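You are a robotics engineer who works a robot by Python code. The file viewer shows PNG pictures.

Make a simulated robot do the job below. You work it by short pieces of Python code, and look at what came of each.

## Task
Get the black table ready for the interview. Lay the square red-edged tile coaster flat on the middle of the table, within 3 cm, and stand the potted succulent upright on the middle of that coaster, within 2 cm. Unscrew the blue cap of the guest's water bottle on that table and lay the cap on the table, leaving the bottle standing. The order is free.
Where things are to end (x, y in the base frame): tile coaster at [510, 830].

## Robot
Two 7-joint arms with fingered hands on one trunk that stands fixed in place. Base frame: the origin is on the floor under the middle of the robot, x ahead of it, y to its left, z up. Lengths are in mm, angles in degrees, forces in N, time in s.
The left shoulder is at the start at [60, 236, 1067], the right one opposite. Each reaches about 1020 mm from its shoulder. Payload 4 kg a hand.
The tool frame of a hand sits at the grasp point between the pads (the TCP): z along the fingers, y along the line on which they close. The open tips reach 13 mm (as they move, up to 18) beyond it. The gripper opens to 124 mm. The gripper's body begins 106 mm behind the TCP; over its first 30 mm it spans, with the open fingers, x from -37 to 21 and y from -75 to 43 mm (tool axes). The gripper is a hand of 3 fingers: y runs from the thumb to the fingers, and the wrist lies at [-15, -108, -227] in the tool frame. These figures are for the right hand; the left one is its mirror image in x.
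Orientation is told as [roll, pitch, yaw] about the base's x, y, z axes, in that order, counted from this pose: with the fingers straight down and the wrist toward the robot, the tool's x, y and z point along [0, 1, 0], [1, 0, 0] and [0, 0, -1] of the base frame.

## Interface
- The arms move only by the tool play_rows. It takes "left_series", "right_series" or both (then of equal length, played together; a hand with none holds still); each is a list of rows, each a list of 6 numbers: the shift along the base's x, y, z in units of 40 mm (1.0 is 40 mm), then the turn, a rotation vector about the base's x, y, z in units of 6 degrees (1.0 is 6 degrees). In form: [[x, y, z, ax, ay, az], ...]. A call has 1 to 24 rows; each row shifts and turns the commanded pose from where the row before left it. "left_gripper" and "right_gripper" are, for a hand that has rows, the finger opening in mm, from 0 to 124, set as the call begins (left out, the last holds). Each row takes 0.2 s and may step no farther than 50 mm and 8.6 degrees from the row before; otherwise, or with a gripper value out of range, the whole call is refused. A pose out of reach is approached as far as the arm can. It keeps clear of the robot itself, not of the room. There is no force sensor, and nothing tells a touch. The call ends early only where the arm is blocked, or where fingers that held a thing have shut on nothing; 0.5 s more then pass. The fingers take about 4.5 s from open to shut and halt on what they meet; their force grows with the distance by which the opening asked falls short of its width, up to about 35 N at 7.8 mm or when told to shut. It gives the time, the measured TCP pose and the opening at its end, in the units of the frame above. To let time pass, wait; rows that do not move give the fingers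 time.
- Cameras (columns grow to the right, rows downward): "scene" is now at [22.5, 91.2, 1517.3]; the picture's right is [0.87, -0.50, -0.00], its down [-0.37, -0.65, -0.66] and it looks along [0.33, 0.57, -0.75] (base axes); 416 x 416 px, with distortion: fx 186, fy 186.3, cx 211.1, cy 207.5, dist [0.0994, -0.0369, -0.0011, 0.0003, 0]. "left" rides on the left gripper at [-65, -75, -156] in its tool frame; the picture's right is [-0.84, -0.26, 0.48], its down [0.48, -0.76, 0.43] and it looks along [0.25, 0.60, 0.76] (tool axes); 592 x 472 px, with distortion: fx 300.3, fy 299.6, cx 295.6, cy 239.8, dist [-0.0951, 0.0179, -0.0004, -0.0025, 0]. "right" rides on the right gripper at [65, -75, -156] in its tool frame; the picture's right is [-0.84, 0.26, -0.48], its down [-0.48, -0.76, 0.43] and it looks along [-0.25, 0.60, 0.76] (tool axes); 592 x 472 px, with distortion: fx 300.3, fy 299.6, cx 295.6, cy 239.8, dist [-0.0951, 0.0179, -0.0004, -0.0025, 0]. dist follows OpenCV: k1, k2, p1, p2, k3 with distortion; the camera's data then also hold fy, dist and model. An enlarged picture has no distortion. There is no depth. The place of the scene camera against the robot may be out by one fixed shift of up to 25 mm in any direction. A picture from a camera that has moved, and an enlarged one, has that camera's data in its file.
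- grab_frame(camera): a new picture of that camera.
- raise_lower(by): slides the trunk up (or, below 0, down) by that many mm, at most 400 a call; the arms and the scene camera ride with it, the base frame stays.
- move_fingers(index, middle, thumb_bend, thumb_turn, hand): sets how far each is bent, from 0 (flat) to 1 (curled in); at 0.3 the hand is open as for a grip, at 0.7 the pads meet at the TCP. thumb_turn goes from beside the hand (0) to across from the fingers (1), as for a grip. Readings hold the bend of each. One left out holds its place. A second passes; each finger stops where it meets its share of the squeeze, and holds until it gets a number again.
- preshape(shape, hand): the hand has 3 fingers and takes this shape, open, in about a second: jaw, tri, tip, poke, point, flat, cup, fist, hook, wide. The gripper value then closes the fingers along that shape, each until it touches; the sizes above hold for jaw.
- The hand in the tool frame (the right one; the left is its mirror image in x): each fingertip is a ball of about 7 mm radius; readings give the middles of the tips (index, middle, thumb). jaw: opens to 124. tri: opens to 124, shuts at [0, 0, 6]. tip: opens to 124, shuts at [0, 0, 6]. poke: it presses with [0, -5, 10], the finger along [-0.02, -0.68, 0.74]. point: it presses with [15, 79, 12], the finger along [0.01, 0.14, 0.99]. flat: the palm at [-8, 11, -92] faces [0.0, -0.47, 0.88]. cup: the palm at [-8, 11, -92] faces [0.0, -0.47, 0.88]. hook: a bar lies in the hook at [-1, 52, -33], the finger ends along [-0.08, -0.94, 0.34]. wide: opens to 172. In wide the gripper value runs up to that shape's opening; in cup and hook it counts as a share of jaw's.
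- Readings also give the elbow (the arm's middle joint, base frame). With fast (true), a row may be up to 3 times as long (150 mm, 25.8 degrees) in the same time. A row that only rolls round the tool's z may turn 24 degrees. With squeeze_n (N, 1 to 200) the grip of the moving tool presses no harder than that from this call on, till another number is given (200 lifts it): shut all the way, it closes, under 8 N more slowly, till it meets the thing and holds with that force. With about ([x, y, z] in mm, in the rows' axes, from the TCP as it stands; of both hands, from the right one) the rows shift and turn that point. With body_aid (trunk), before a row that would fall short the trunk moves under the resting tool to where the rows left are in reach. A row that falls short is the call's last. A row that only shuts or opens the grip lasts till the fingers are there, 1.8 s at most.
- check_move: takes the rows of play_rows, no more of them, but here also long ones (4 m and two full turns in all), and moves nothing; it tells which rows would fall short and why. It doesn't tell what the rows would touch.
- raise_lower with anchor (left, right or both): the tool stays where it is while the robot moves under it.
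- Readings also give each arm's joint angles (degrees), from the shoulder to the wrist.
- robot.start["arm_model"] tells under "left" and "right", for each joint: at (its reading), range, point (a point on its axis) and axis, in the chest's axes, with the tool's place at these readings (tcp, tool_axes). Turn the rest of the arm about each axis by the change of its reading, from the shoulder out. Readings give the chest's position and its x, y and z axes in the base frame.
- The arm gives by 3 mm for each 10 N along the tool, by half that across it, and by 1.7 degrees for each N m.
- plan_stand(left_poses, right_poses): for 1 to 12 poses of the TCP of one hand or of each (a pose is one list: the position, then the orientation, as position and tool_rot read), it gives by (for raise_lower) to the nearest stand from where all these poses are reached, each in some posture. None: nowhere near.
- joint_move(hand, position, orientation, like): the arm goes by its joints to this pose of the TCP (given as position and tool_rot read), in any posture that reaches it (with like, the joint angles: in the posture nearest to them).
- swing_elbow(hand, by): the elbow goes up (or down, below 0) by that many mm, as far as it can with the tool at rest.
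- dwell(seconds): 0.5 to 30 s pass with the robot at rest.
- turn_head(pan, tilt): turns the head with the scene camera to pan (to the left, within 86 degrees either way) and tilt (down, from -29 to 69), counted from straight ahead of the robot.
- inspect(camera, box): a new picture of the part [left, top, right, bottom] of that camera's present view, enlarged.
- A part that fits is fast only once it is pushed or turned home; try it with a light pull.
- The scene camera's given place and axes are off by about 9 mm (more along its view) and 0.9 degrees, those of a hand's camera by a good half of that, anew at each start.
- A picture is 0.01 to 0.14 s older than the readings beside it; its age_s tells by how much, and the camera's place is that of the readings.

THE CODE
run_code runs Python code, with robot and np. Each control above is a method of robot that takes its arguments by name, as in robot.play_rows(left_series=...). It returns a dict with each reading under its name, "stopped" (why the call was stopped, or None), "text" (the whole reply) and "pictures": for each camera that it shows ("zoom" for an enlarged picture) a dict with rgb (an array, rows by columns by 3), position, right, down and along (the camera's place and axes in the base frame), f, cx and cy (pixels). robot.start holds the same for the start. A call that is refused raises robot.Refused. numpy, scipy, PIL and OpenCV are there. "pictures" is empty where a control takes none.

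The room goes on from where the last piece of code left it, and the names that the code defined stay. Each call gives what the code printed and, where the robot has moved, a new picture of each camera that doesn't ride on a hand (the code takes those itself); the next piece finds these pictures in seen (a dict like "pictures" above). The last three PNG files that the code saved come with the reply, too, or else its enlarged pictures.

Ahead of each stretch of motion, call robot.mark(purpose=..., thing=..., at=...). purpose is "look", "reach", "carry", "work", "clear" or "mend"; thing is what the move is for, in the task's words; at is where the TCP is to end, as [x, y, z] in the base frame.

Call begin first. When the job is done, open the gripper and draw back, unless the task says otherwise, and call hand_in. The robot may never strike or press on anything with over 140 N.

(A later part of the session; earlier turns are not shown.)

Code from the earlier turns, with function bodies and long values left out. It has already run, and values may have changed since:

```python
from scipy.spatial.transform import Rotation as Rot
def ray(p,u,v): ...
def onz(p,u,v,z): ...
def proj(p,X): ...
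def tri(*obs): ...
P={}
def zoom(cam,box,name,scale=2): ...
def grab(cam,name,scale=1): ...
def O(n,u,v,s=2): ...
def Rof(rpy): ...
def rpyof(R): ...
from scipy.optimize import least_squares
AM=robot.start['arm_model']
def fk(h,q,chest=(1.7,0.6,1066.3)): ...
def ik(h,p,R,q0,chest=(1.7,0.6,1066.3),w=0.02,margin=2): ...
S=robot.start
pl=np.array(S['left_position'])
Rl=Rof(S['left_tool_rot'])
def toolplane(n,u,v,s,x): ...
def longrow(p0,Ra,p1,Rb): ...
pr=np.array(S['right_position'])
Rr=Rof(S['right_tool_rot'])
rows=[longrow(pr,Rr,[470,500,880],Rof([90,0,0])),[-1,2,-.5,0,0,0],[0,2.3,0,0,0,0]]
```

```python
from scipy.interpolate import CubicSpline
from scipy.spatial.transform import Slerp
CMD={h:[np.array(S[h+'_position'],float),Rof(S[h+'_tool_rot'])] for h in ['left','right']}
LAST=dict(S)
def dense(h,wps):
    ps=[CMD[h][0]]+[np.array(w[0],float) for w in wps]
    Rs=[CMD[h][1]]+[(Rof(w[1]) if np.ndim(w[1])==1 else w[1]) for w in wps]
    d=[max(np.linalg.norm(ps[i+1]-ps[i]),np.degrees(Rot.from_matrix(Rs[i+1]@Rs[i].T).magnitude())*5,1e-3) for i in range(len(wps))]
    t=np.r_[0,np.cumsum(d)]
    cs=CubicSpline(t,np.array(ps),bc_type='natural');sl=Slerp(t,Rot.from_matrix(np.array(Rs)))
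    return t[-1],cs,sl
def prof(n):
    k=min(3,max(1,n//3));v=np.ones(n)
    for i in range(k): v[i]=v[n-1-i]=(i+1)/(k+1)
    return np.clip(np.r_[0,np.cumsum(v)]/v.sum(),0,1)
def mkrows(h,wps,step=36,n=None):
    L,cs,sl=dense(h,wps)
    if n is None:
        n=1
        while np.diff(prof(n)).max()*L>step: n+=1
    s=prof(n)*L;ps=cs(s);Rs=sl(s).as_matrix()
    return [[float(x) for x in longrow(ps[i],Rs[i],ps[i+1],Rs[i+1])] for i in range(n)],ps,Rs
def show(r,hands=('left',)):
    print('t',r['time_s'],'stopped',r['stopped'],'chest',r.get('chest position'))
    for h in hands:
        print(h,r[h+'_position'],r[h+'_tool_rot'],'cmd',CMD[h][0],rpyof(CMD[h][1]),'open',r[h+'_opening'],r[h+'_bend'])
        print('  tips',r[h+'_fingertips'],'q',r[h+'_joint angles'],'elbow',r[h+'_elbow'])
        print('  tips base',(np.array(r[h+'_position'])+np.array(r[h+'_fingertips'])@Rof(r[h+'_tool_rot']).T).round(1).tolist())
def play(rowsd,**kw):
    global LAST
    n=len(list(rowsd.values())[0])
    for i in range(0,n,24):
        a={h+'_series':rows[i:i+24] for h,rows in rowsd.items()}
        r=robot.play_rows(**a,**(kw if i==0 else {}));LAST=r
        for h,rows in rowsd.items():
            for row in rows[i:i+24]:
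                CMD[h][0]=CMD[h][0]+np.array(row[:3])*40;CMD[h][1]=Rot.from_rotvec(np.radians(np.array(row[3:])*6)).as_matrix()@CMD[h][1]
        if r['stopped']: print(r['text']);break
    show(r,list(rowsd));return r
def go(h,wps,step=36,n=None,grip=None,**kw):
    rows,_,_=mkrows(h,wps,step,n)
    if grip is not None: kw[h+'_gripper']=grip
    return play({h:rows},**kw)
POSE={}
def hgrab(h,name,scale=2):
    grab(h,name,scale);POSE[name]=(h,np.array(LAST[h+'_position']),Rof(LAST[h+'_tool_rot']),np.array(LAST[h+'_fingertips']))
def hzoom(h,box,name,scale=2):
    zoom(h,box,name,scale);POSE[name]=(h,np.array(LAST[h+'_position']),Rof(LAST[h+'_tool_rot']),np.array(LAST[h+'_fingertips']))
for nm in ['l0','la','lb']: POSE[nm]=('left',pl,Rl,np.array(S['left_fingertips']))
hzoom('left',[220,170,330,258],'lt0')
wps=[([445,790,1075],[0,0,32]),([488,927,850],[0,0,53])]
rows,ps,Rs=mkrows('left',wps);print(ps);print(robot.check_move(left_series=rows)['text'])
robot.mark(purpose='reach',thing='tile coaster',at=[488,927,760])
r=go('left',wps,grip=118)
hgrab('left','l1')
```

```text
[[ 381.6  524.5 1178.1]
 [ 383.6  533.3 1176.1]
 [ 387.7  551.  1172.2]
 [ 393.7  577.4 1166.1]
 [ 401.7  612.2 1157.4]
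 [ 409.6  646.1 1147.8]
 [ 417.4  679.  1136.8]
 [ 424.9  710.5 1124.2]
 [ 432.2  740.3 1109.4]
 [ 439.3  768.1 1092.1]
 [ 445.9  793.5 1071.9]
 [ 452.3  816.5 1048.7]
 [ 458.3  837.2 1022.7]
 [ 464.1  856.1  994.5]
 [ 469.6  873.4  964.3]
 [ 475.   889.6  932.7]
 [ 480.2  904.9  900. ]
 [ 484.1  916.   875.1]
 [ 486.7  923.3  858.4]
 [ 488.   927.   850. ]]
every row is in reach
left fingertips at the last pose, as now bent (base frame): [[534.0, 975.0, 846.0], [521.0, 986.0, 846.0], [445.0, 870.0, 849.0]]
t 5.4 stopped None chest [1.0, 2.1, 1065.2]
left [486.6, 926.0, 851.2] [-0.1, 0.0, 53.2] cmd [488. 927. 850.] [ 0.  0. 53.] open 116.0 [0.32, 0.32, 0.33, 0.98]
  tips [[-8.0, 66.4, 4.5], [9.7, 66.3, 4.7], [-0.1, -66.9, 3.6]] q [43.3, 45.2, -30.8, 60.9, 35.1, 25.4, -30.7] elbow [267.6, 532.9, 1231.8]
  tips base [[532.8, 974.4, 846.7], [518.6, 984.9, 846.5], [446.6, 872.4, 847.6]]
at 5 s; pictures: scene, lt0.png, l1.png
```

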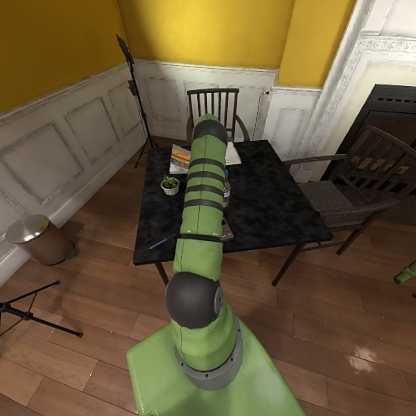

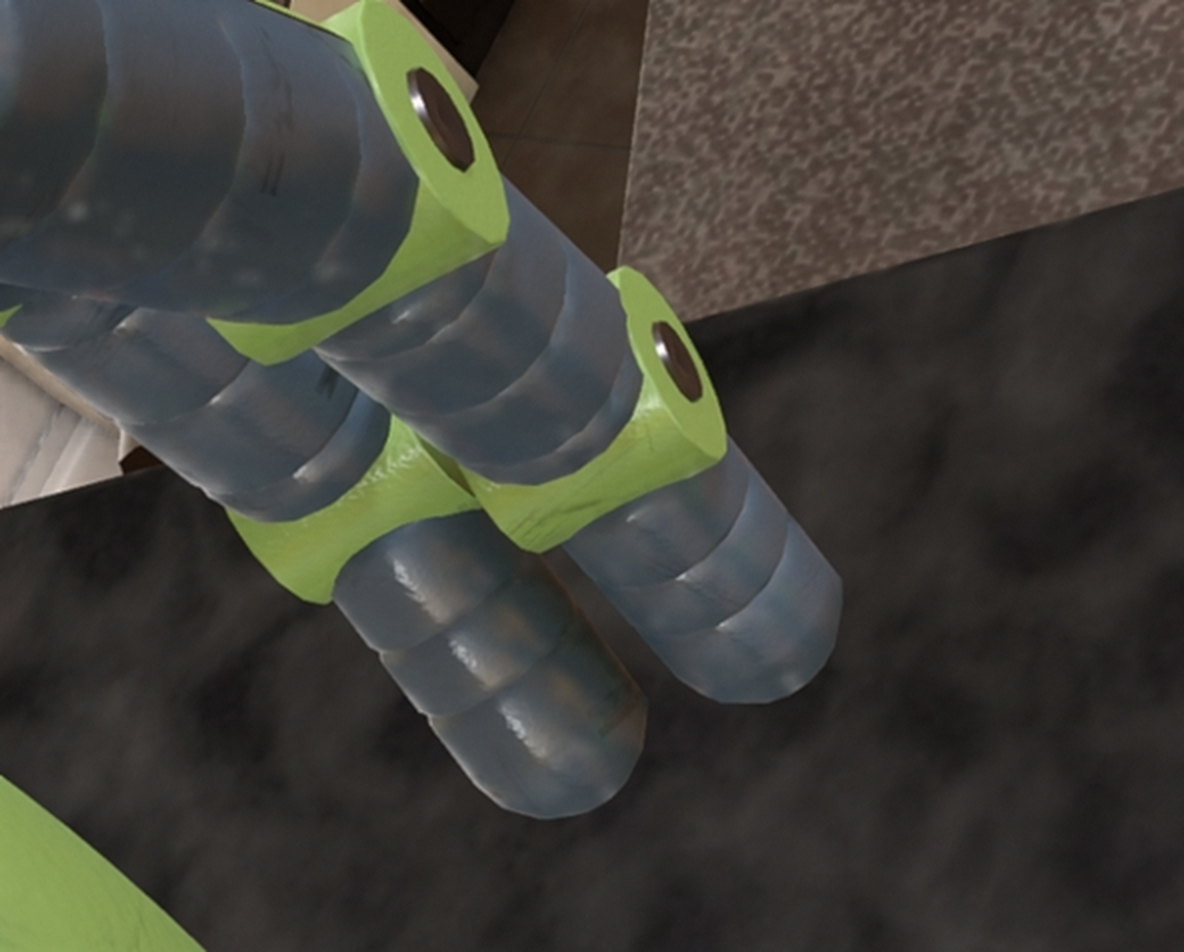

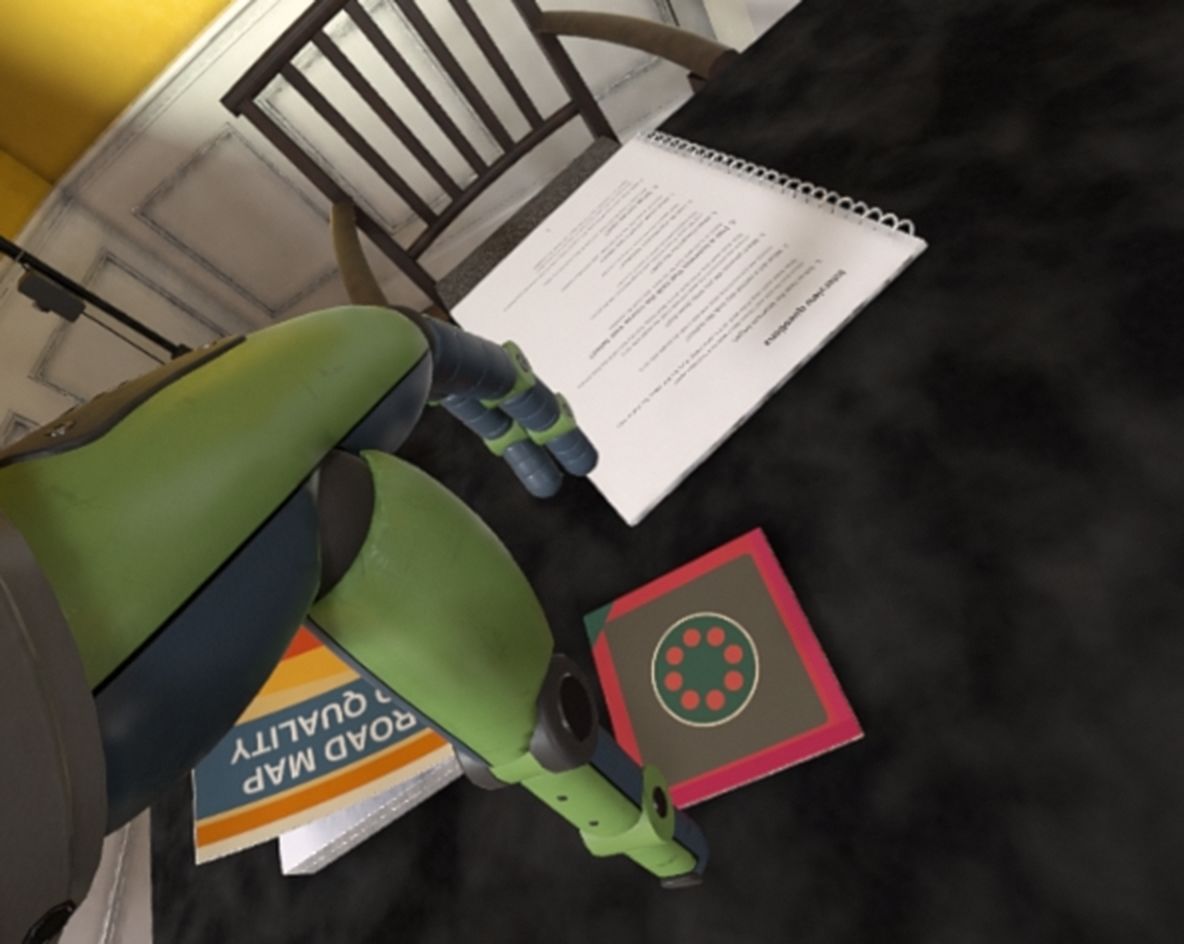

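```python
hzoom('left',[250,240,460,410],'l1a')
hzoom('left',[120,330,380,470],'l1b')
hzoom('left',[310,385,380,450],'l1c')
for n in ['lt0','la','l1','l1c']:
    h,p,R,t=POSE[n];print(n,(proj(P[n],p+t@R.T)+.5)*2-.5, P[n]['f'], R.T@(P[n]['position']-p))
print('green',tri(O('l1',584,616),O('la',121,466)),tri(O('l1',584,616),O('sa',182,198)))
print('ctr',tri(O('l1',704,668),O('la',259,375)),tri(O('l1',704,668),O('sa',272,269)))
print('nb',tri(O('l1',632,524),O('la',107,324)),tri(O('l1',632,524),O('sa',273,162)))
print('nb2',tri(O('l1',927,243),O('sa',707,114)))
```

```text
lt0 [[ 691.5  581.7]
 [ 487.   705.4]
 [1240.7 2932.9]] 1602.7 [ -66.4  -76.  -155.9]
la [[ 620.9 -657.8]
 [ 503.6 -586.8]
 [ 936.   691. ]] 919.4 [ -66.4  -76.  -155.9]
l1 [[572.1 447.9]
 [533.5 471.8]
 [671.5 853. ]] 300.3 [ -64.9  -77.  -155. ]
l1c [[ -205.5 -2117.1]
 [ -453.  -1964. ]
 [  457.5   585.6]] 1925.6 [ -64.9  -77.  -155. ]
green (array([479.3, 999.2, 744.2]), [np.float64(0.9547026844805759), np.float64(0.9547026844801664)]) (array([478.6, 998.3, 748.1]), [np.float64(0.736673306180617), np.float64(0.7366733061807356)])
ctr (array([488.6, 929.8, 745.2]), [np.float64(0.44329215580223746), np.float64(0.44329215580207637)]) (array([488.3, 928.1, 750.4]), [np.float64(0.15454596870449527), np.float64(0.15454596870465845)])
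nb (array([ 534.8, 1010.1,  734.4]), [np.float64(0.6133046108710004), np.float64(0.6133046108709302)]) (array([ 531.9, 1003.2,  746.6]), [np.float64(0.9617063340242393), np.float64(0.9617063340240332)])
nb2 (array([738.8, 931.5, 745.2]), [np.float64(1.4436136463160107), np.float64(1.4436136463160283)])
at 5 s; pictures: l1a.png, l1b.png, l1c.png
```

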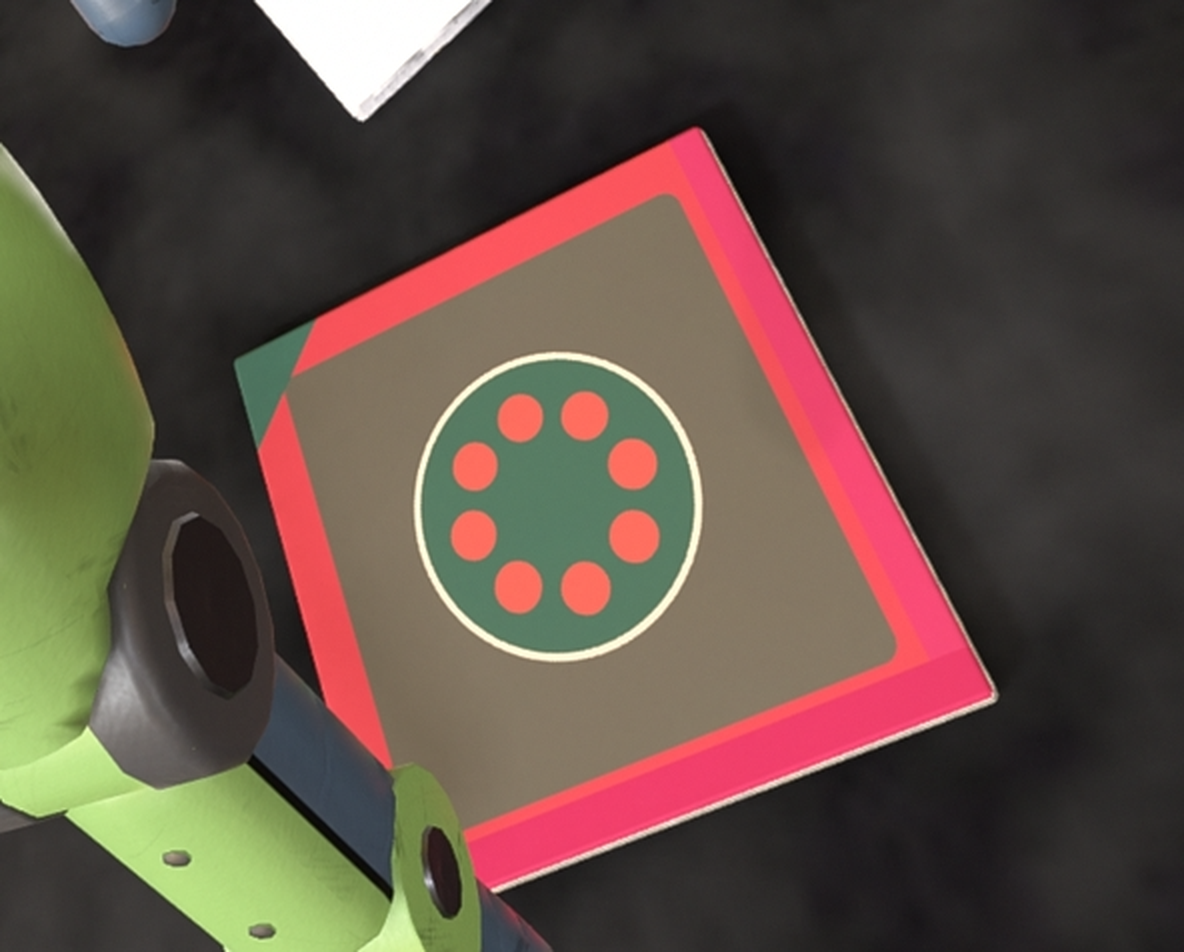

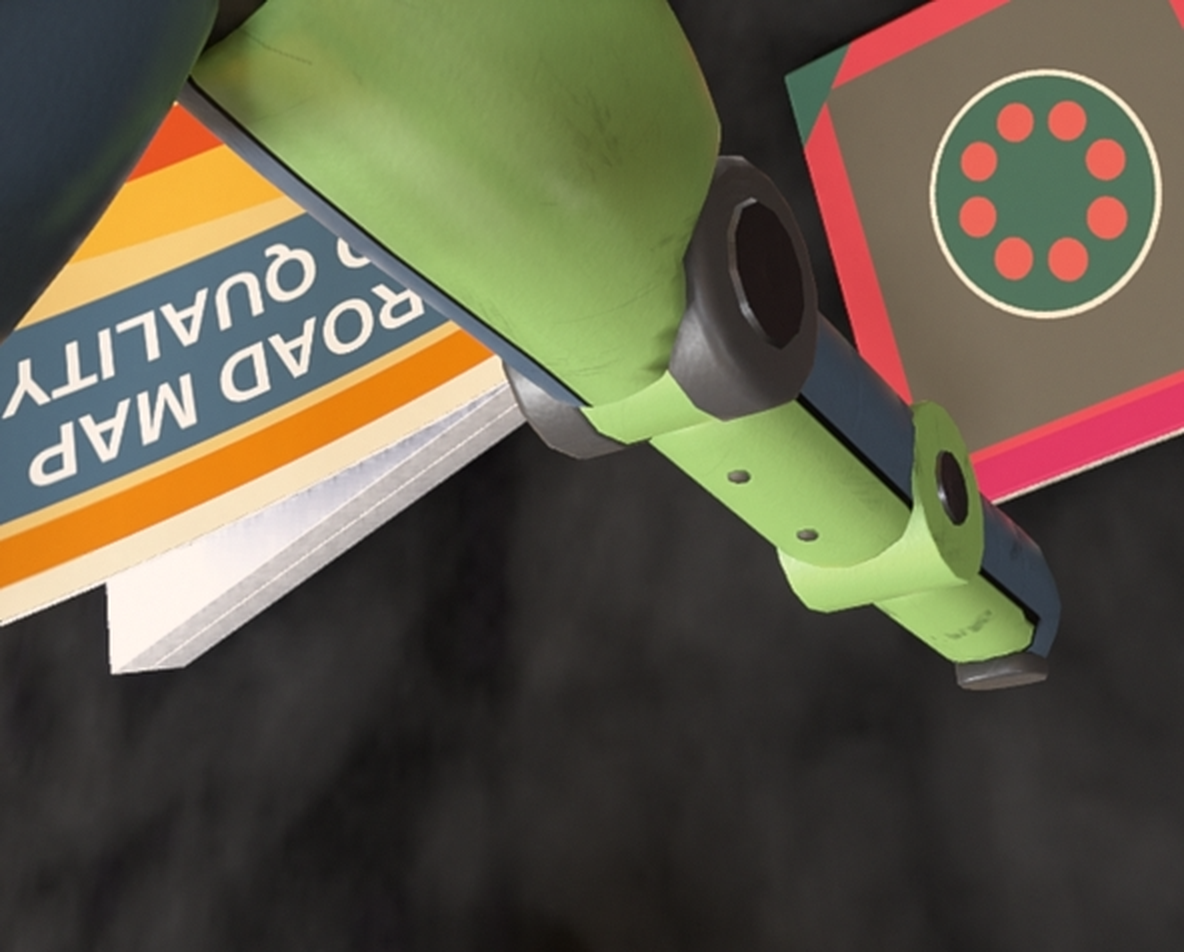

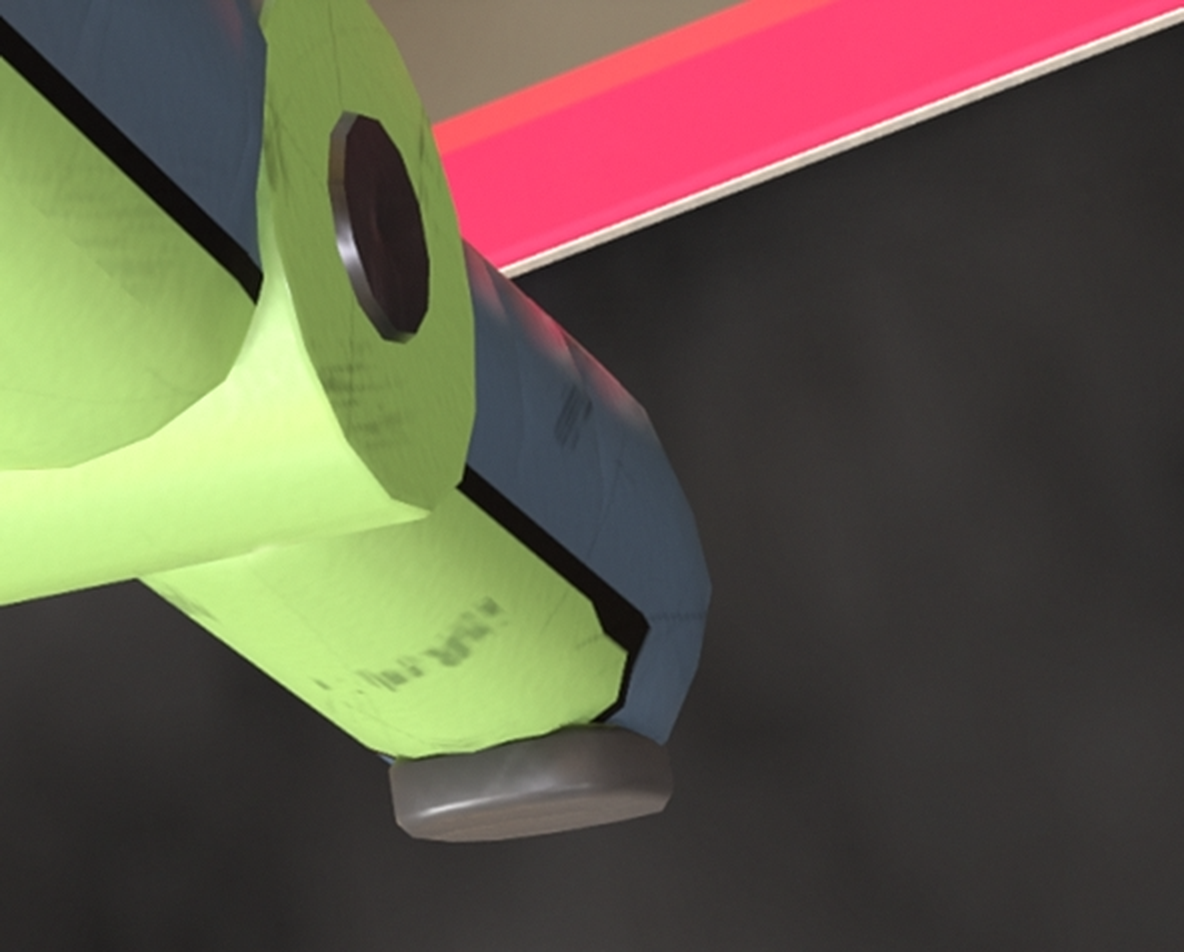

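```python
from scipy import ndimage as ndi
def camof(n): return {'s':'scene','l':'left','r':'right'}[n[0]]
CAL={c:np.zeros(6) for c in ['scene','left','right']}
def corr(n,cal=None):
    p=dict(P[n]);c=(cal or CAL)[camof(n)]
    Rc=np.array([p['right'],p['down'],p['along']]).T
    p['position']=np.array(p['position'])+Rc@c[:3]
    Rn=Rc@Rot.from_rotvec(np.radians(c[3:])).as_matrix()
    p['right'],p['down'],p['along']=Rn.T
    return p
def C(n,u,v,s=2): return (corr(n),(u+.5)/s-.5,(v+.5)/s-.5)
def cproj(n,X,s=2): return (proj(corr(n),X)+.5)*s-.5
def refine_dot(n,u,v,rad):
    im=P[n]['rgb'].astype(float);w=im[...,0]-im[...,1];u=(u+.5)/2-.5;v=(v+.5)/2-.5
    yy,xx=np.mgrid[:w.shape[0],:w.shape[1]]
    for _ in range(4):
        m=np.clip(w-20,0,80)*(((xx-u)**2+(yy-v)**2)<rad**2);u=(m*xx).sum()/m.sum();v=(m*yy).sum()/m.sum()
    return (u+.5)*2-.5,(v+.5)*2-.5
OBS={'g':[('sa',181,198),('la',121,466),('l1a',234,362)],'fr':[('sa',389,212),('l1a',701,126)],'nr':[('sa',367,347),('l1a',993,692)],'nl':[('sa',149,330),('la',303,574)],
'nb':[('sa',273,160),('la',105,324),('l1a',358,119)],'nb2':[('l1',927,243),('sa',707,114)],'bk0':[('sb',346,193),('l1b',187,665)],'bk1':[('sb',341,157),('l1b',112,673)],'bk2':[('sb',646,183),('la',133,723)],
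'r1':[('sc',267,309),('lb',335,595)],'r2':[('sc',403,270),('lb',268,346)],'r3':[('sc',436,334),('lb',391,324)],'r4':[('sc',297,375),('lb',467,578)]}
dots={'l1a':([(520,417),(584,415),(632,464),(633,536),(585,588),(518,586),(473,535),(475,466)],16),'sa':([(276,249),(297,256),(303,271),(291,285),(267,290),(246,282),(239,267),(252,253)],5),'la':([(252,335),(232,361),(228,394),(243,417),(268,414),(286,388)],7.5)}
ref=[onz(*O('l1a',*d),748) for d in dots['l1a'][0]]
for n,(ds,rad) in dots.items():
    for d in ds:
        d=refine_dot(n,*d,rad);X=onz(*O(n,*d),748);i=np.argmin([np.linalg.norm(X-r) for r in ref]);OBS.setdefault('d%d'%i,[]).append((n,*d))
FIX=[]
for n,i,u,v in [('lt0',0,738,602),('lt0',1,542,714),('l1c',2,545,600)]:
    h,p,R,t=POSE[n];FIX.append((n,p+R@t[i],u,v,1.2))
def bundle():
    keys=list(OBS);X0=[tri(*[O(*o) for o in OBS[k]])[0] for k in keys]
    pre={}
    def cray(n,u,v):
        if (n,u,v) not in pre:
            o,d=ray(*O(n,u,v));p=P[n];Rc=np.array([p['right'],p['down'],p['along']]).T;pre[(n,u,v)]=(o,Rc,Rc.T@d)
        return pre[(n,u,v)]
    def f(x):
        cal={'scene':x[:6],'left':x[6:12],'right':x[12:18]};Rm={c:Rot.from_rotvec(np.radians(cal[c][3:])).as_matrix() for c in cal}
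        res=[x[:3]/10,x[3:6]/.55,x[6:9]/3,x[9:12]/.33,x[12:15]/3,x[15:18]/.33]
        def e(n,u,v,X):
            o,Rc,dc=cray(n,u,v);c=camof(n);o=o+Rc@cal[c][:3];d=Rc@Rm[c]@dc;d/=np.linalg.norm(d);return np.cross(X-o,d)
        for i,k in enumerate(keys):
            for n,u,v in OBS[k]: res.append(e(n,u,v,x[18+3*i:21+3*i])/0.7)
        for n,X,u,v,sg in FIX: res.append(e(n,u,v,X)/sg)
        return np.concatenate(res)
    s=least_squares(f,np.r_[np.zeros(18),np.ravel(X0)])
    CAL.update({'scene':s.x[:6],'left':s.x[6:12],'right':s.x[12:18]})
    sd=np.sqrt(np.diag(np.linalg.inv(s.jac.T@s.jac)))
    print('cost',s.cost,{k:v.round(2).tolist() for k,v in CAL.items()})
    PT={k:s.x[18+3*i:21+3*i] for i,k in enumerate(keys)}
    for i,k in enumerate(keys): print(k,PT[k],sd[18+3*i:21+3*i],np.array(tri(*[C(*o) for o in OBS[k]])[1]))
    return PT
PT=bundle()
print(np.mean([PT['d%d'%i] for i in range(8)],0))
o,d=ray(*C('sa',366,354));t=np.linalg.norm((PT['nr']-o)[:2])/np.linalg.norm(d[:2]);print('bottom',o+d*t)
```

```text
cost 3.8207112460028188 {'scene': [-1.17, -4.22, 9.51, -0.07, -0.03, -0.03], 'left': [-2.83, -1.88, -1.29, -0.23, -0.13, -0.1], 'right': [-0.0, -0.0, -0.0, 0.0, -0.0, 0.0]}
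g [ 476.9 1000.3  748.8] [0.8 2.2 3.2] [0.3 0.4 0.2]
fr [555.9 939.8 751. ] [1.3 2.1 3.5] [0.2 0.2]
nr [497.5 862.3 749.8] [1.  1.3 3.1] [0.4 0.4]
nl [419.9 924.8 746.2] [1.3 3.6 4.8] [0.1 0.1]
nb [ 530.  1005.2  747.8] [1.1 2.6 3.6] [0.4 0.6 0.3]
nb2 [737.5 934.6 745.6] [3.1 2.4 3.7] [0.1 0.1]
bk0 [ 271.4 1068.9  743.7] [1.7 2.1 2.9] [0.2 0.2]
bk1 [ 272.2 1068.   765.3] [1.8 2.1 2.7] [0.2 0.2]
bk2 [ 396.9 1007.8  742.6] [1.3 4.1 4.8] [0. 0.]
r1 [312.3 572.9 773.4] [1.5 1.6 6.5] [0.1 0.1]
r2 [363.6 564.3 772.9] [1.6 1.5 6.6] [0.2 0.2]
r3 [359. 535. 772.] [1.7 1.3 6.6] [0.1 0.1]
r4 [307.5 543.8 772.1] [1.6 1.4 6.6] [0.2 0.2]
d0 [495.9 943.1 750.3] [0.9 1.8 3.2] [0.  0.2 0.2]
d1 [501.8 933.3 750.3] [0.9 1.8 3.2] [0.  0.2 0.2]
d2 [499.  922.2 750.5] [0.9 1.7 3.2] [0.1 0.1]
d3 [489.2 916.3 750.5] [0.9 1.6 3.1] [0.1 0.1]
d4 [478.1 919.2 750.7] [0.9 1.6 3. ] [0.  0.2 0.2]
d5 [472.3 929.  750.6] [0.8 1.7 3. ] [0.  0.2 0.2]
d6 [475.1 940.1 750.4] [0.8 1.7 3.1] [0.1 0.2 0.2]
d7 [484.9 946.  750.4] [0.9 1.8 3.1] [0.  0.2 0.1]
[487.  931.2 750.5]
bottom [497.6 862.3 745.7]
at 5 s; pictures: none, as the robot has not moved
```

```python
r=go('left',[([487.5,931.5,763],[0,0,52.5])],step=24,grip=114)
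hzoom('left',[200,190,460,450],'l2a');hgrab('left','l2')
for k in ['g','fr','nr','nb','d0','d1','d2','d3','d4']: print(k,cproj('l2a',PT[k]))
```

```text
t 6.8 stopped None chest [1.1, 2.2, 1065.2]
left [486.1, 928.4, 763.5] [-0.1, 0.0, 52.8] cmd [487.5 931.5 763. ] [ 0.   0.  52.5] open 113.1 [0.33, 0.33, 0.33, 0.98]
  tips [[-8.2, 64.0, 4.9], [8.5, 63.5, 4.7], [-0.1, -64.5, 4.3]] q [48.7, 52.4, -24.4, 58.0, 37.1, 20.0, -35.0] elbow [271.6, 557.8, 1176.4]
  tips base [[531.3, 974.4, 758.6], [517.7, 984.1, 758.8], [447.2, 877.0, 759.2]]
g [[265.2 328.3]]
fr [[643.2 111.5]]
nr [[884.3 586.7]]
nb [[374.4 132. ]]
d0 [[483.5 361.2]]
d1 [[535.7 356.6]]
d2 [[573.4 395.3]]
d3 [[571.7 457.5]]
d4 [[528.5 503.9]]
at 7 s; pictures: scene, l2a.png, l2.png
```

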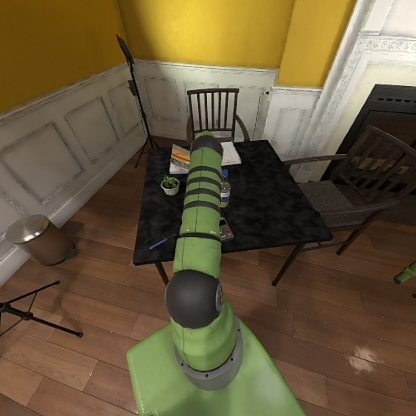

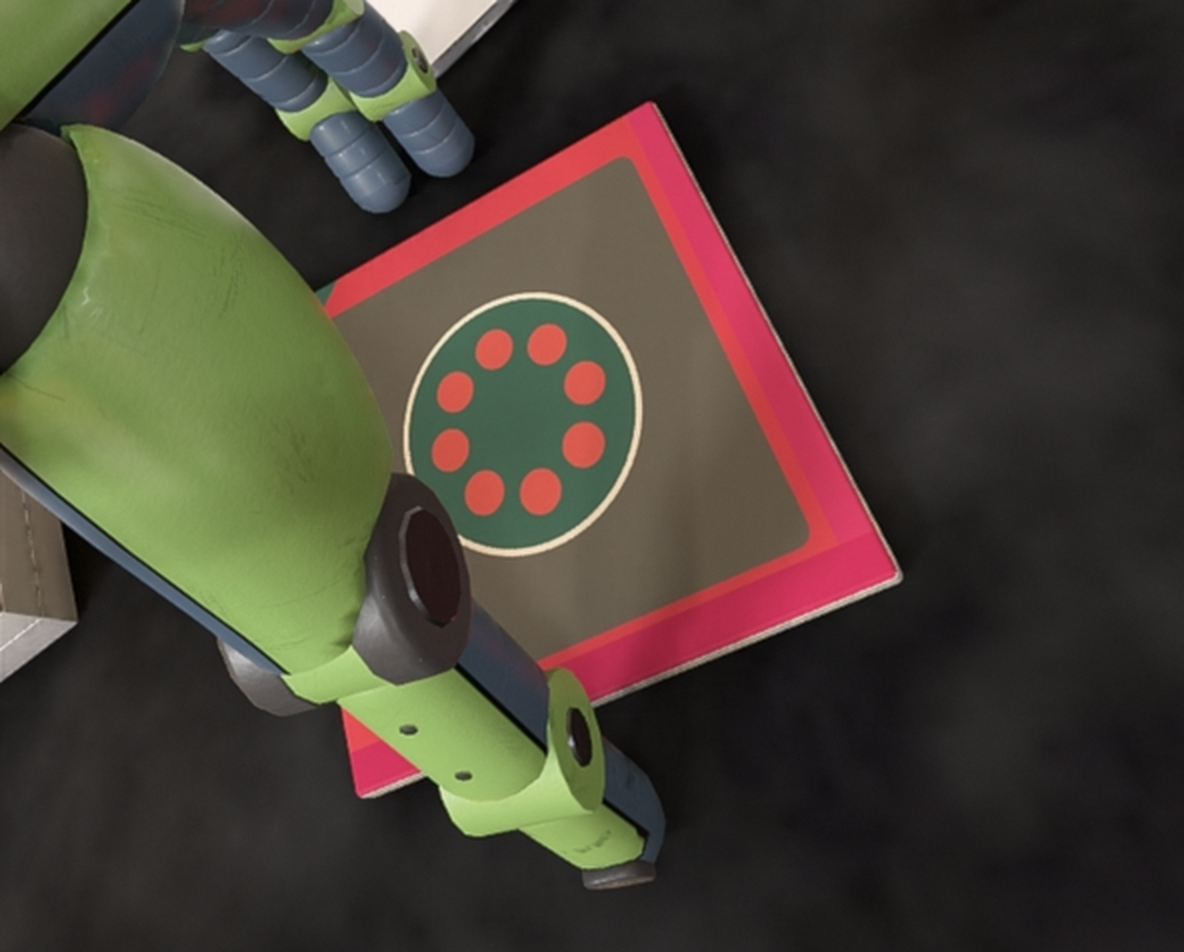

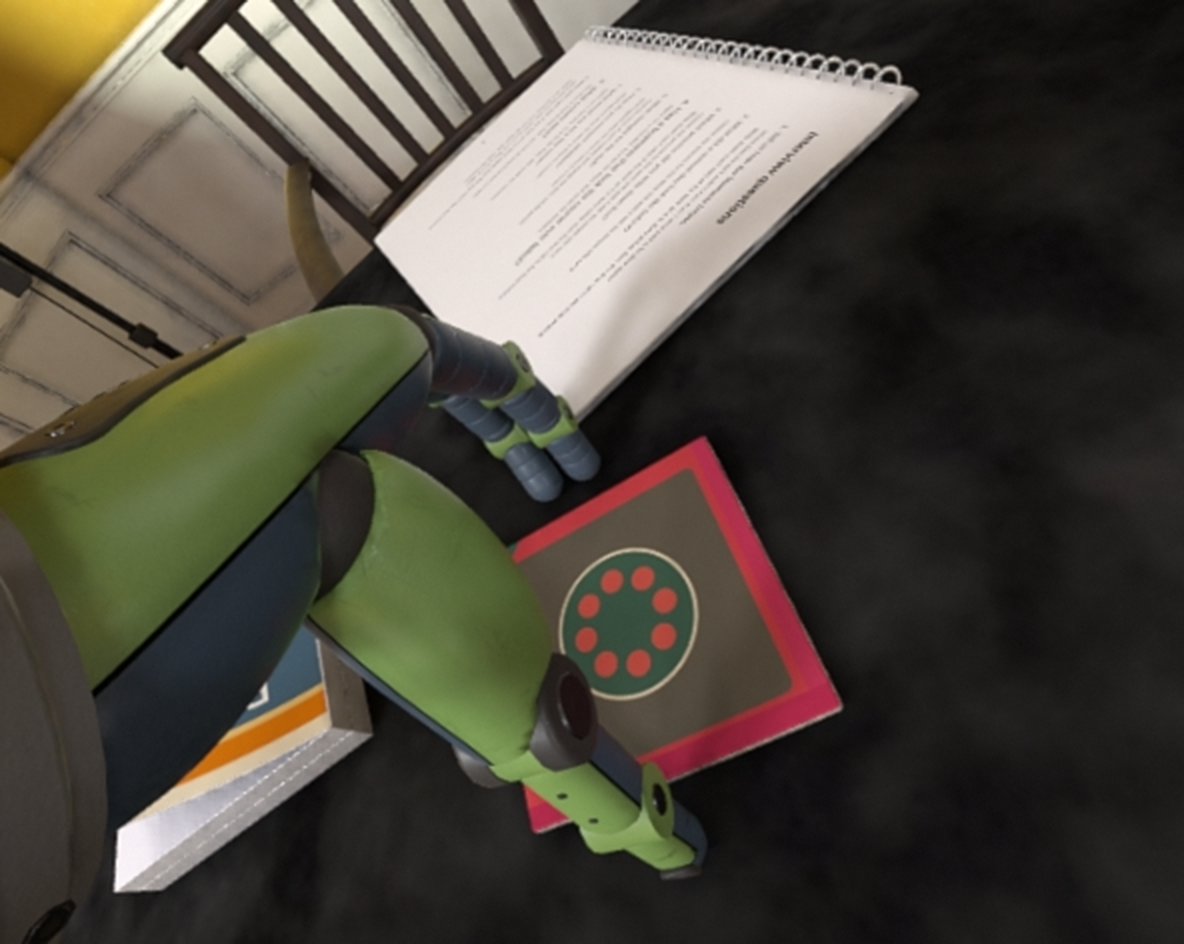

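```python
for i,d in enumerate([(494,349),(546,344),(584,383),(583,444),(540,491),(484,493),(450,450),(455,392)]):
    OBS['d%d'%i].append(('l2a',*refine_dot('l2a',*d,13.5)))
OBS['fr'].append(('l2a',652,100));OBS['nr'].append(('l2a',898,574));OBS['nl'].append(('l2a',358,797));OBS['bk2'].append(('l2a',78,621))
OBS['nb2'].append(('l2',917,92));OBS['bk0'].append(('l2',161,889));OBS['bk1'].append(('l2',115,890))
h,p,R,t=POSE['l2a'];print(R.T@(P['l2a']['position']-p),cproj('l2a',p+t@R.T))
PT=bundle();print(np.mean([PT['d%d'%i] for i in range(8)],0))
```

```text
[ -65.8  -74.7 -155.9] [[444.2 144.9]
 [381.1 183.3]
 [616.4 838.7]]
cost 45.997231115503965 {'scene': [-1.45, 3.75, 4.58, 0.25, 0.13, -0.45], 'left': [-2.29, 0.43, -4.13, 0.23, -0.35, -0.64], 'right': [0.0, -0.0, -0.0, -0.0, 0.0, 0.0]}
g [477.  998.7 749.7] [0.8 1.8 2.3] [0.1 1.  0.9]
fr [557.3 939.  751.8] [1.1 1.8 2.5] [0.2 1.3 1.2]
nr [498.8 860.5 750.2] [0.8 1.2 2.2] [0.2 1.4 1.1]
nl [419.4 919.6 749.2] [0.8 1.3 2. ] [0.6 0.7 0.5]
nb [ 530.3 1004.2  748.9] [1.1 2.2 2.7] [0.5 1.1 0.7]
nb2 [739.  934.  749.3] [2.2 2.  2.4] [1.2 0.7 1.3]
bk0 [ 270.7 1067.1  743.1] [1.2 1.4 1.9] [0.3 0.2 0.4]
bk1 [ 271.3 1066.5  764.2] [1.3 1.4 1.8] [0.4 0.9 0.6]
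bk2 [ 397.1 1005.8  742.5] [0.8 1.6 2. ] [0.3 0.6 0.4]
r1 [314.6 571.2 768.8] [1.3 1.4 4.7] [0. 0.]
r2 [366.4 562.8 768.6] [1.5 1.4 4.8] [0.3 0.3]
r3 [362.  533.3 767.5] [1.5 1.2 4.8] [0.2 0.2]
r4 [309.9 541.9 767.4] [1.4 1.2 4.7] [0.1 0.1]
d0 [497.1 942.4 750. ] [0.8 1.6 2.2] [1.1 0.2 0.2 1.2]
d1 [503.  932.5 750.1] [0.8 1.5 2.2] [1.1 0.2 0.4 1.3]
d2 [500.2 921.1 750.4] [0.8 1.5 2.3] [1.2 0.1 1.2]
d3 [490.4 915.2 750.4] [0.8 1.4 2.2] [1.2 0.1 1.2]
d4 [479.2 918.  750.4] [0.8 1.4 2.1] [1.1 0.1 0.2 1.2]
d5 [473.3 927.9 750.2] [0.7 1.4 2.1] [1.1 0.1 0.1 1.1]
d6 [476.1 939.2 750. ] [0.8 1.4 2.1] [1.1 0.1 0.  1. ]
d7 [485.9 945.2 749.9] [0.8 1.5 2.2] [1.1 0.2 0.1 1.1]
[488.1 930.2 750.2]
at 7 s; pictures: none, as the robot has not moved
```

```python
r=go('left',[([488.3,931.5,755],[0,0,52.6])],n=2)
Z=[[0,0,0,0,0,0]]
r=play({'left':Z},left_gripper=85,squeeze_n=12)
hzoom('left',[200,190,460,450],'l3a')
```

```text
t 7.5 stopped None chest [0.2, 1.3, 1067.3]
left [486.5, 930.9, 760.9] [-0.1, -0.9, 52.7] cmd [488.3 931.5 755. ] [ 0.   0.  52.6] open 111.6 [0.34, 0.34, 0.33, 0.98]
  tips [[-8.3, 62.4, 4.8], [9.2, 62.4, 3.9], [-0.2, -64.6, 2.8]] q [49.3, 52.7, -23.4, 58.0, 37.4, 18.7, -35.8] elbow [267.2, 557.8, 1175.3]
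  tips base [[531.0, 975.6, 757.1], [517.0, 986.2, 758.0], [447.5, 879.4, 757.1]]
t 8.8 stopped None chest [0.3, 1.4, 1067.1]
left [487.1, 930.8, 762.9] [-0.1, -0.3, 52.7] cmd [488.3 931.5 755. ] [ 0.   0.  52.6] open 94.0 [0.4, 0.4, 0.37, 0.99]
  tips [[-8.4, 53.2, 4.5], [8.9, 54.0, 3.7], [0.3, -55.6, 3.8]] q [49.0, 52.9, -24.1, 57.3, 37.2, 19.8, -35.0] elbow [267.6, 557.0, 1174.4]
  tips base [[526.0, 968.0, 758.7], [512.8, 979.2, 759.5], [453.2, 886.8, 758.8]]
at 9 s; pictures: scene, l3a.png
```

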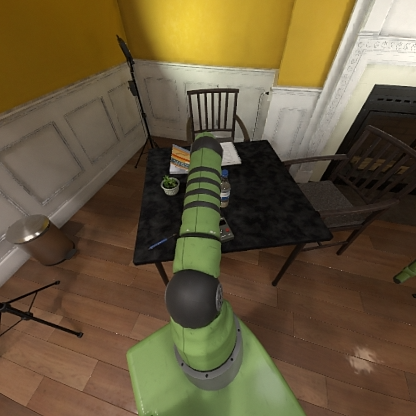

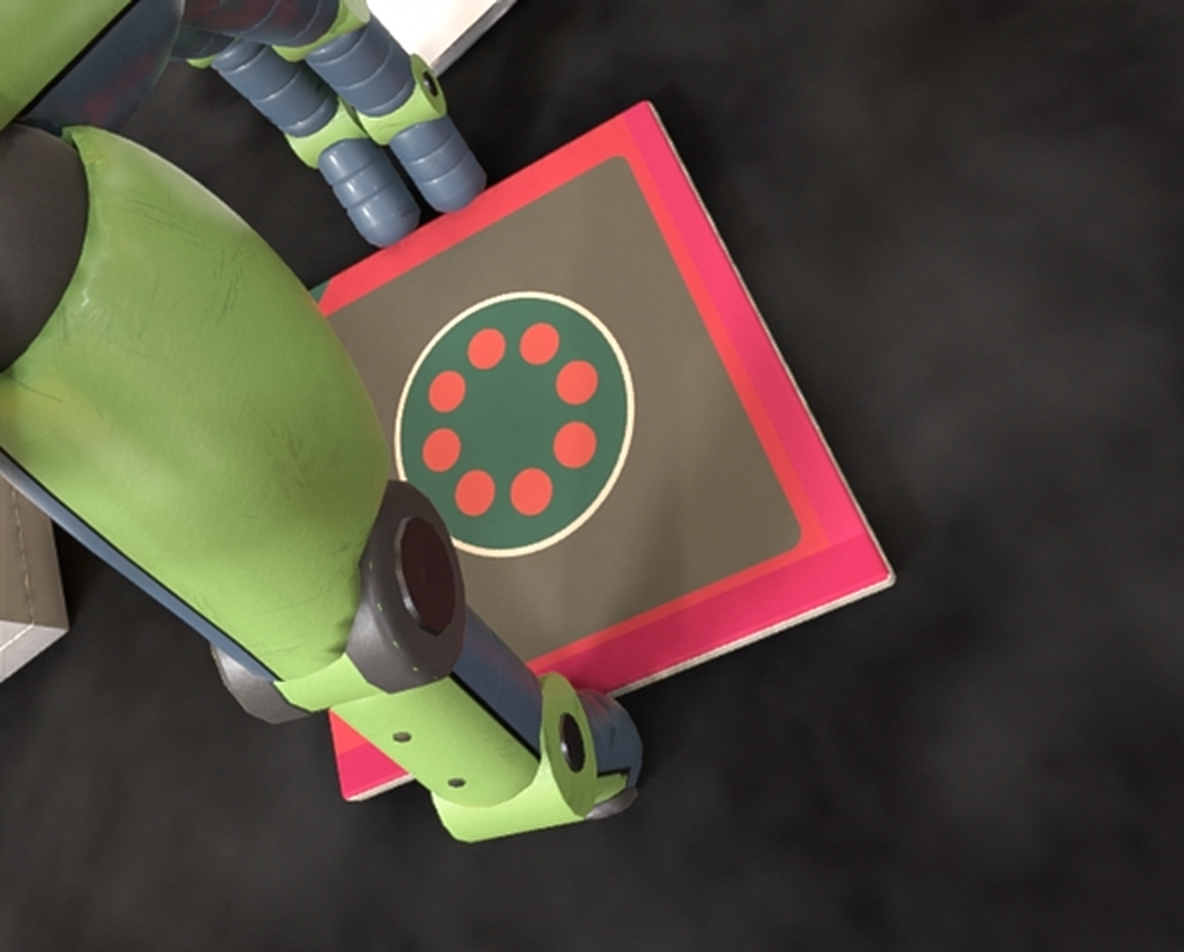

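```python
robot.mark(purpose='carry',thing='tile coaster',at=[510,830,762])
r=go('left',[([488.5,930.5,767],[0,0,52.6]),([490,924,774],[0,0,51])],n=4)
hzoom('left',[200,190,460,450],'l4a')
```

```text
time_s: 10.3
left_position: [489.3, 922.4, 773.8]
left_tool_rot: [0.0, 0.0, 51.0]
left_opening: 86.0
left_shape: jaw
left_bend: [0.43, 0.42, 0.43, 0.99]
left_fingertips: [[-8.6, 49.0, 4.9], [8.6, 50.3, 5.1], [0.0, -50.9, 4.8]]
left_joint angles: [48.5, 50.5, -23.2, 59.9, 36.4, 19.9, -36.7]
left_elbow: [267.8, 552.0, 1190.3]
right_position: [518.5, 47.7, 1089.7]
right_tool_rot: [-0.1, 0.2, 0.0]
right_opening: 123.8
right_shape: jaw
right_bend: [0.3, 0.3, 0.3, 0.98]
right_fingertips: [[8.2, 69.4, 4.8], [-9.1, 70.1, 5.2], [0.1, -68.8, 2.6]]
right_joint angles: [-52.9, 21.3, -10.9, 110.0, -52.3, 44.7, 73.7]
right_elbow: [174.9, -226.2, 1451.6]
left joints allow a turn about the tool's z of: [50.0, -80.0]
trunk travel left (down, up): [-430.0, 160.0]
chest position: [1.9, 2.3, 1065.8]
chest axes: [[1.0, 0.0, -0.0016], [0.0, 1.0, -0.0019], [0.0016, 0.0019, 1.0]]
head pan, tilt: [60.3, 48.6]
stopped in row 4 (left hand): the held thing left the tool; the commanded pose is now the measured one
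t 10.3 stopped stopped in row 4 (left hand): the held thing left the tool; the commanded pose is now the measured one chest [1.9, 2.3, 1065.8]
left [489.3, 922.4, 773.8] [0.0, 0.0, 51.0] cmd [490. 924. 774.] [ 0.  0. 51.] open 86.0 [0.43, 0.42, 0.43, 0.99]
  tips [[-8.6, 49.0, 4.9], [8.6, 50.3, 5.1], [0.0, -50.9, 4.8]] q [48.5, 50.5, -23.2, 59.9, 36.4, 19.9, -36.7] elbow [267.8, 552.0, 1190.3]
  tips base [[526.8, 955.1, 768.9], [514.3, 966.9, 768.7], [457.3, 882.8, 769.0]]
at 10 s; pictures: scene, l4a.png
```

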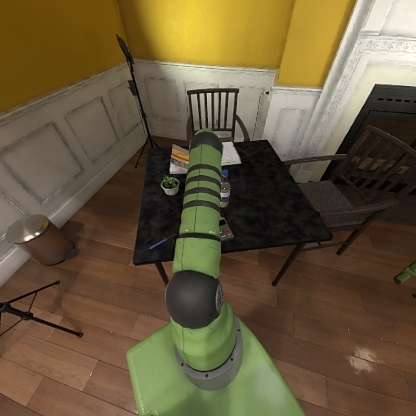

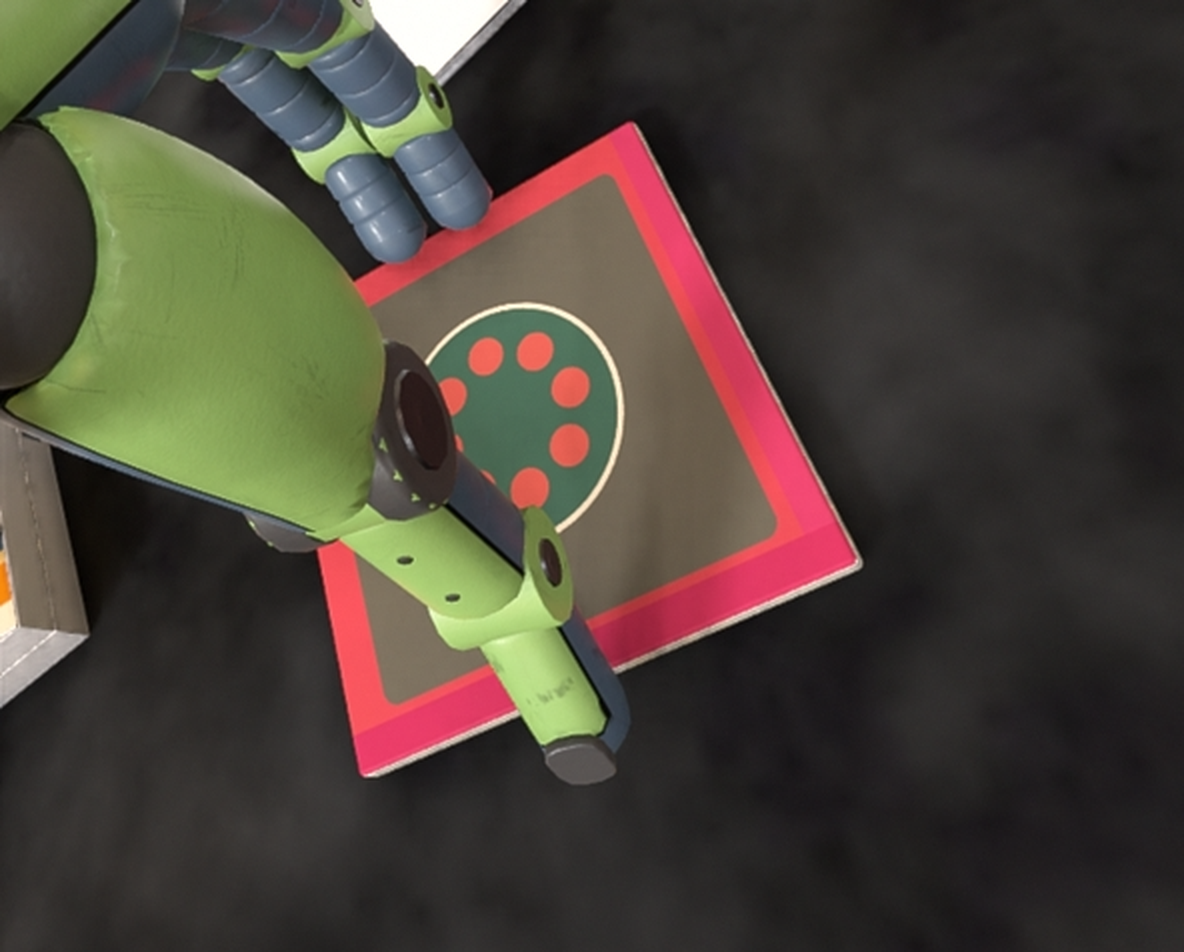

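```python
def sync(h): CMD[h]=[np.array(LAST[h+'_position'],float),Rof(LAST[h+'_tool_rot'])]
sync('left')
cs_=[onz(*C('l4a',u,v),750.3) for u,v in [(632,121),(858,562),(363,775)]];print(cs_,(cs_[0]+cs_[2])/2,np.degrees(np.arctan2(*(cs_[0]-cs_[1])[1::-1])))
robot.mark(purpose='mend',thing='tile coaster',at=[488,930,762])
r=go('left',[([488.3,930.5,772],[0,0,52.8])],n=3,grip=110)
r=go('left',[([488.3,930.5,762],[0,0,52.8])],n=2)
hzoom('left',[200,190,460,450],'l5a')
```

```text
[array([559.9, 940.4, 750.3]), array([498.9, 861.1, 750.3]), array([420.4, 921.5, 750.3])] [490.2 930.9 750.3] 52.411701905306906
t 11.4 stopped None chest [2.0, 2.3, 1065.8]
left [489.3, 929.8, 772.6] [-0.1, 0.2, 52.8] cmd [488.3 930.5 772. ] [ 0.   0.  52.8] open 108.7 [0.35, 0.35, 0.35, 0.98]
  tips [[-7.5, 61.5, 4.8], [8.8, 62.3, 4.7], [-0.3, -62.9, 4.3]] q [47.9, 52.1, -25.5, 57.6, 36.3, 21.1, -33.4] elbow [271.5, 554.0, 1183.8]
  tips base [[532.5, 974.2, 767.6], [520.0, 984.7, 767.7], [451.5, 879.5, 768.5]]
t 12.4 stopped None chest [1.9, 2.3, 1065.8]
left [488.6, 929.4, 764.2] [-0.1, 0.2, 52.8] cmd [488.3 930.5 762. ] [ 0.   0.  52.8] open 108.7 [0.35, 0.35, 0.35, 0.98]
  tips [[-7.5, 61.5, 4.8], [8.8, 62.3, 4.7], [-0.3, -62.9, 4.3]] q [48.5, 52.9, -24.9, 57.2, 36.4, 20.5, -33.7] elbow [272.0, 556.1, 1170.5]
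  tips base [[531.8, 973.8, 759.2], [519.3, 984.3, 759.3], [450.8, 879.1, 760.1]]
at 12 s; pictures: scene, l5a.png
```

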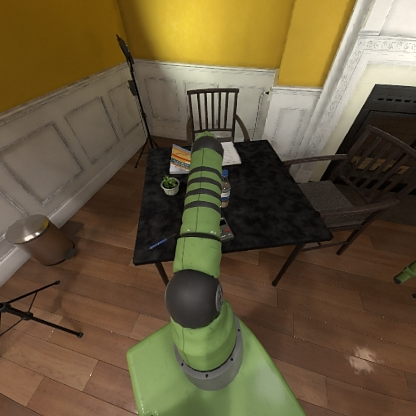

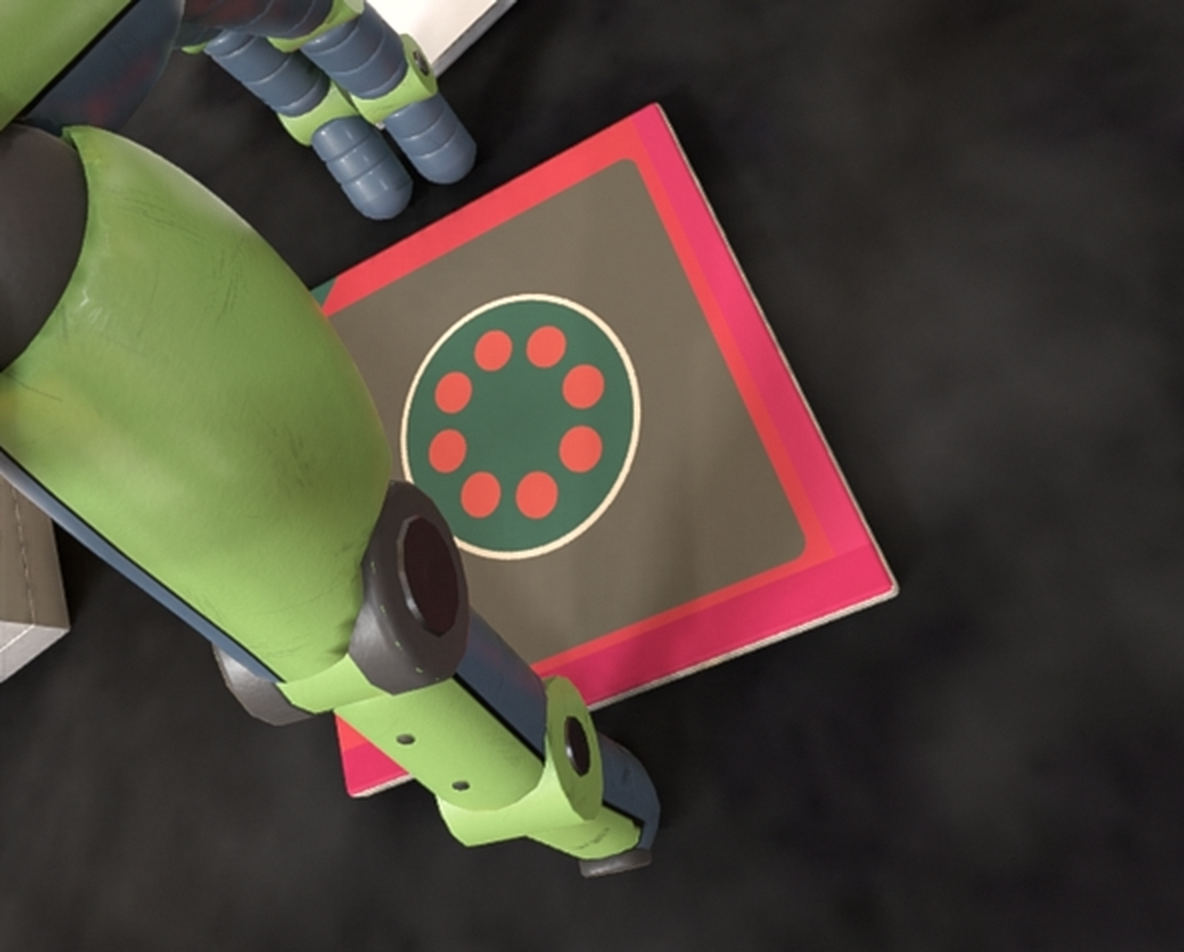

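```python
r=play({'left':Z},left_gripper=88,squeeze_n=10)
hzoom('left',[200,190,460,450],'l6a');hzoom('left',[250,210,330,275],'l6b');hzoom('left',[290,360,380,440],'l6c')
```

```text
t 13.9 stopped None chest [1.8, 2.0, 1065.9]
left [488.3, 930.4, 764.7] [-0.1, 0.2, 52.9] cmd [488.3 930.5 762. ] [ 0.   0.  52.8] open 91.6 [0.41, 0.41, 0.4, 0.99]
  tips [[-8.0, 51.4, 5.0], [9.0, 53.6, 4.8], [1.5, -55.3, 5.6]] q [48.3, 53.0, -25.2, 56.9, 36.3, 20.9, -33.4] elbow [272.6, 556.0, 1176.2]
  tips base [[525.7, 966.6, 759.5], [513.5, 978.6, 759.7], [453.7, 887.2, 759.3]]
at 14 s; pictures: scene, l6a.png, l6b.png, l6c.png
```

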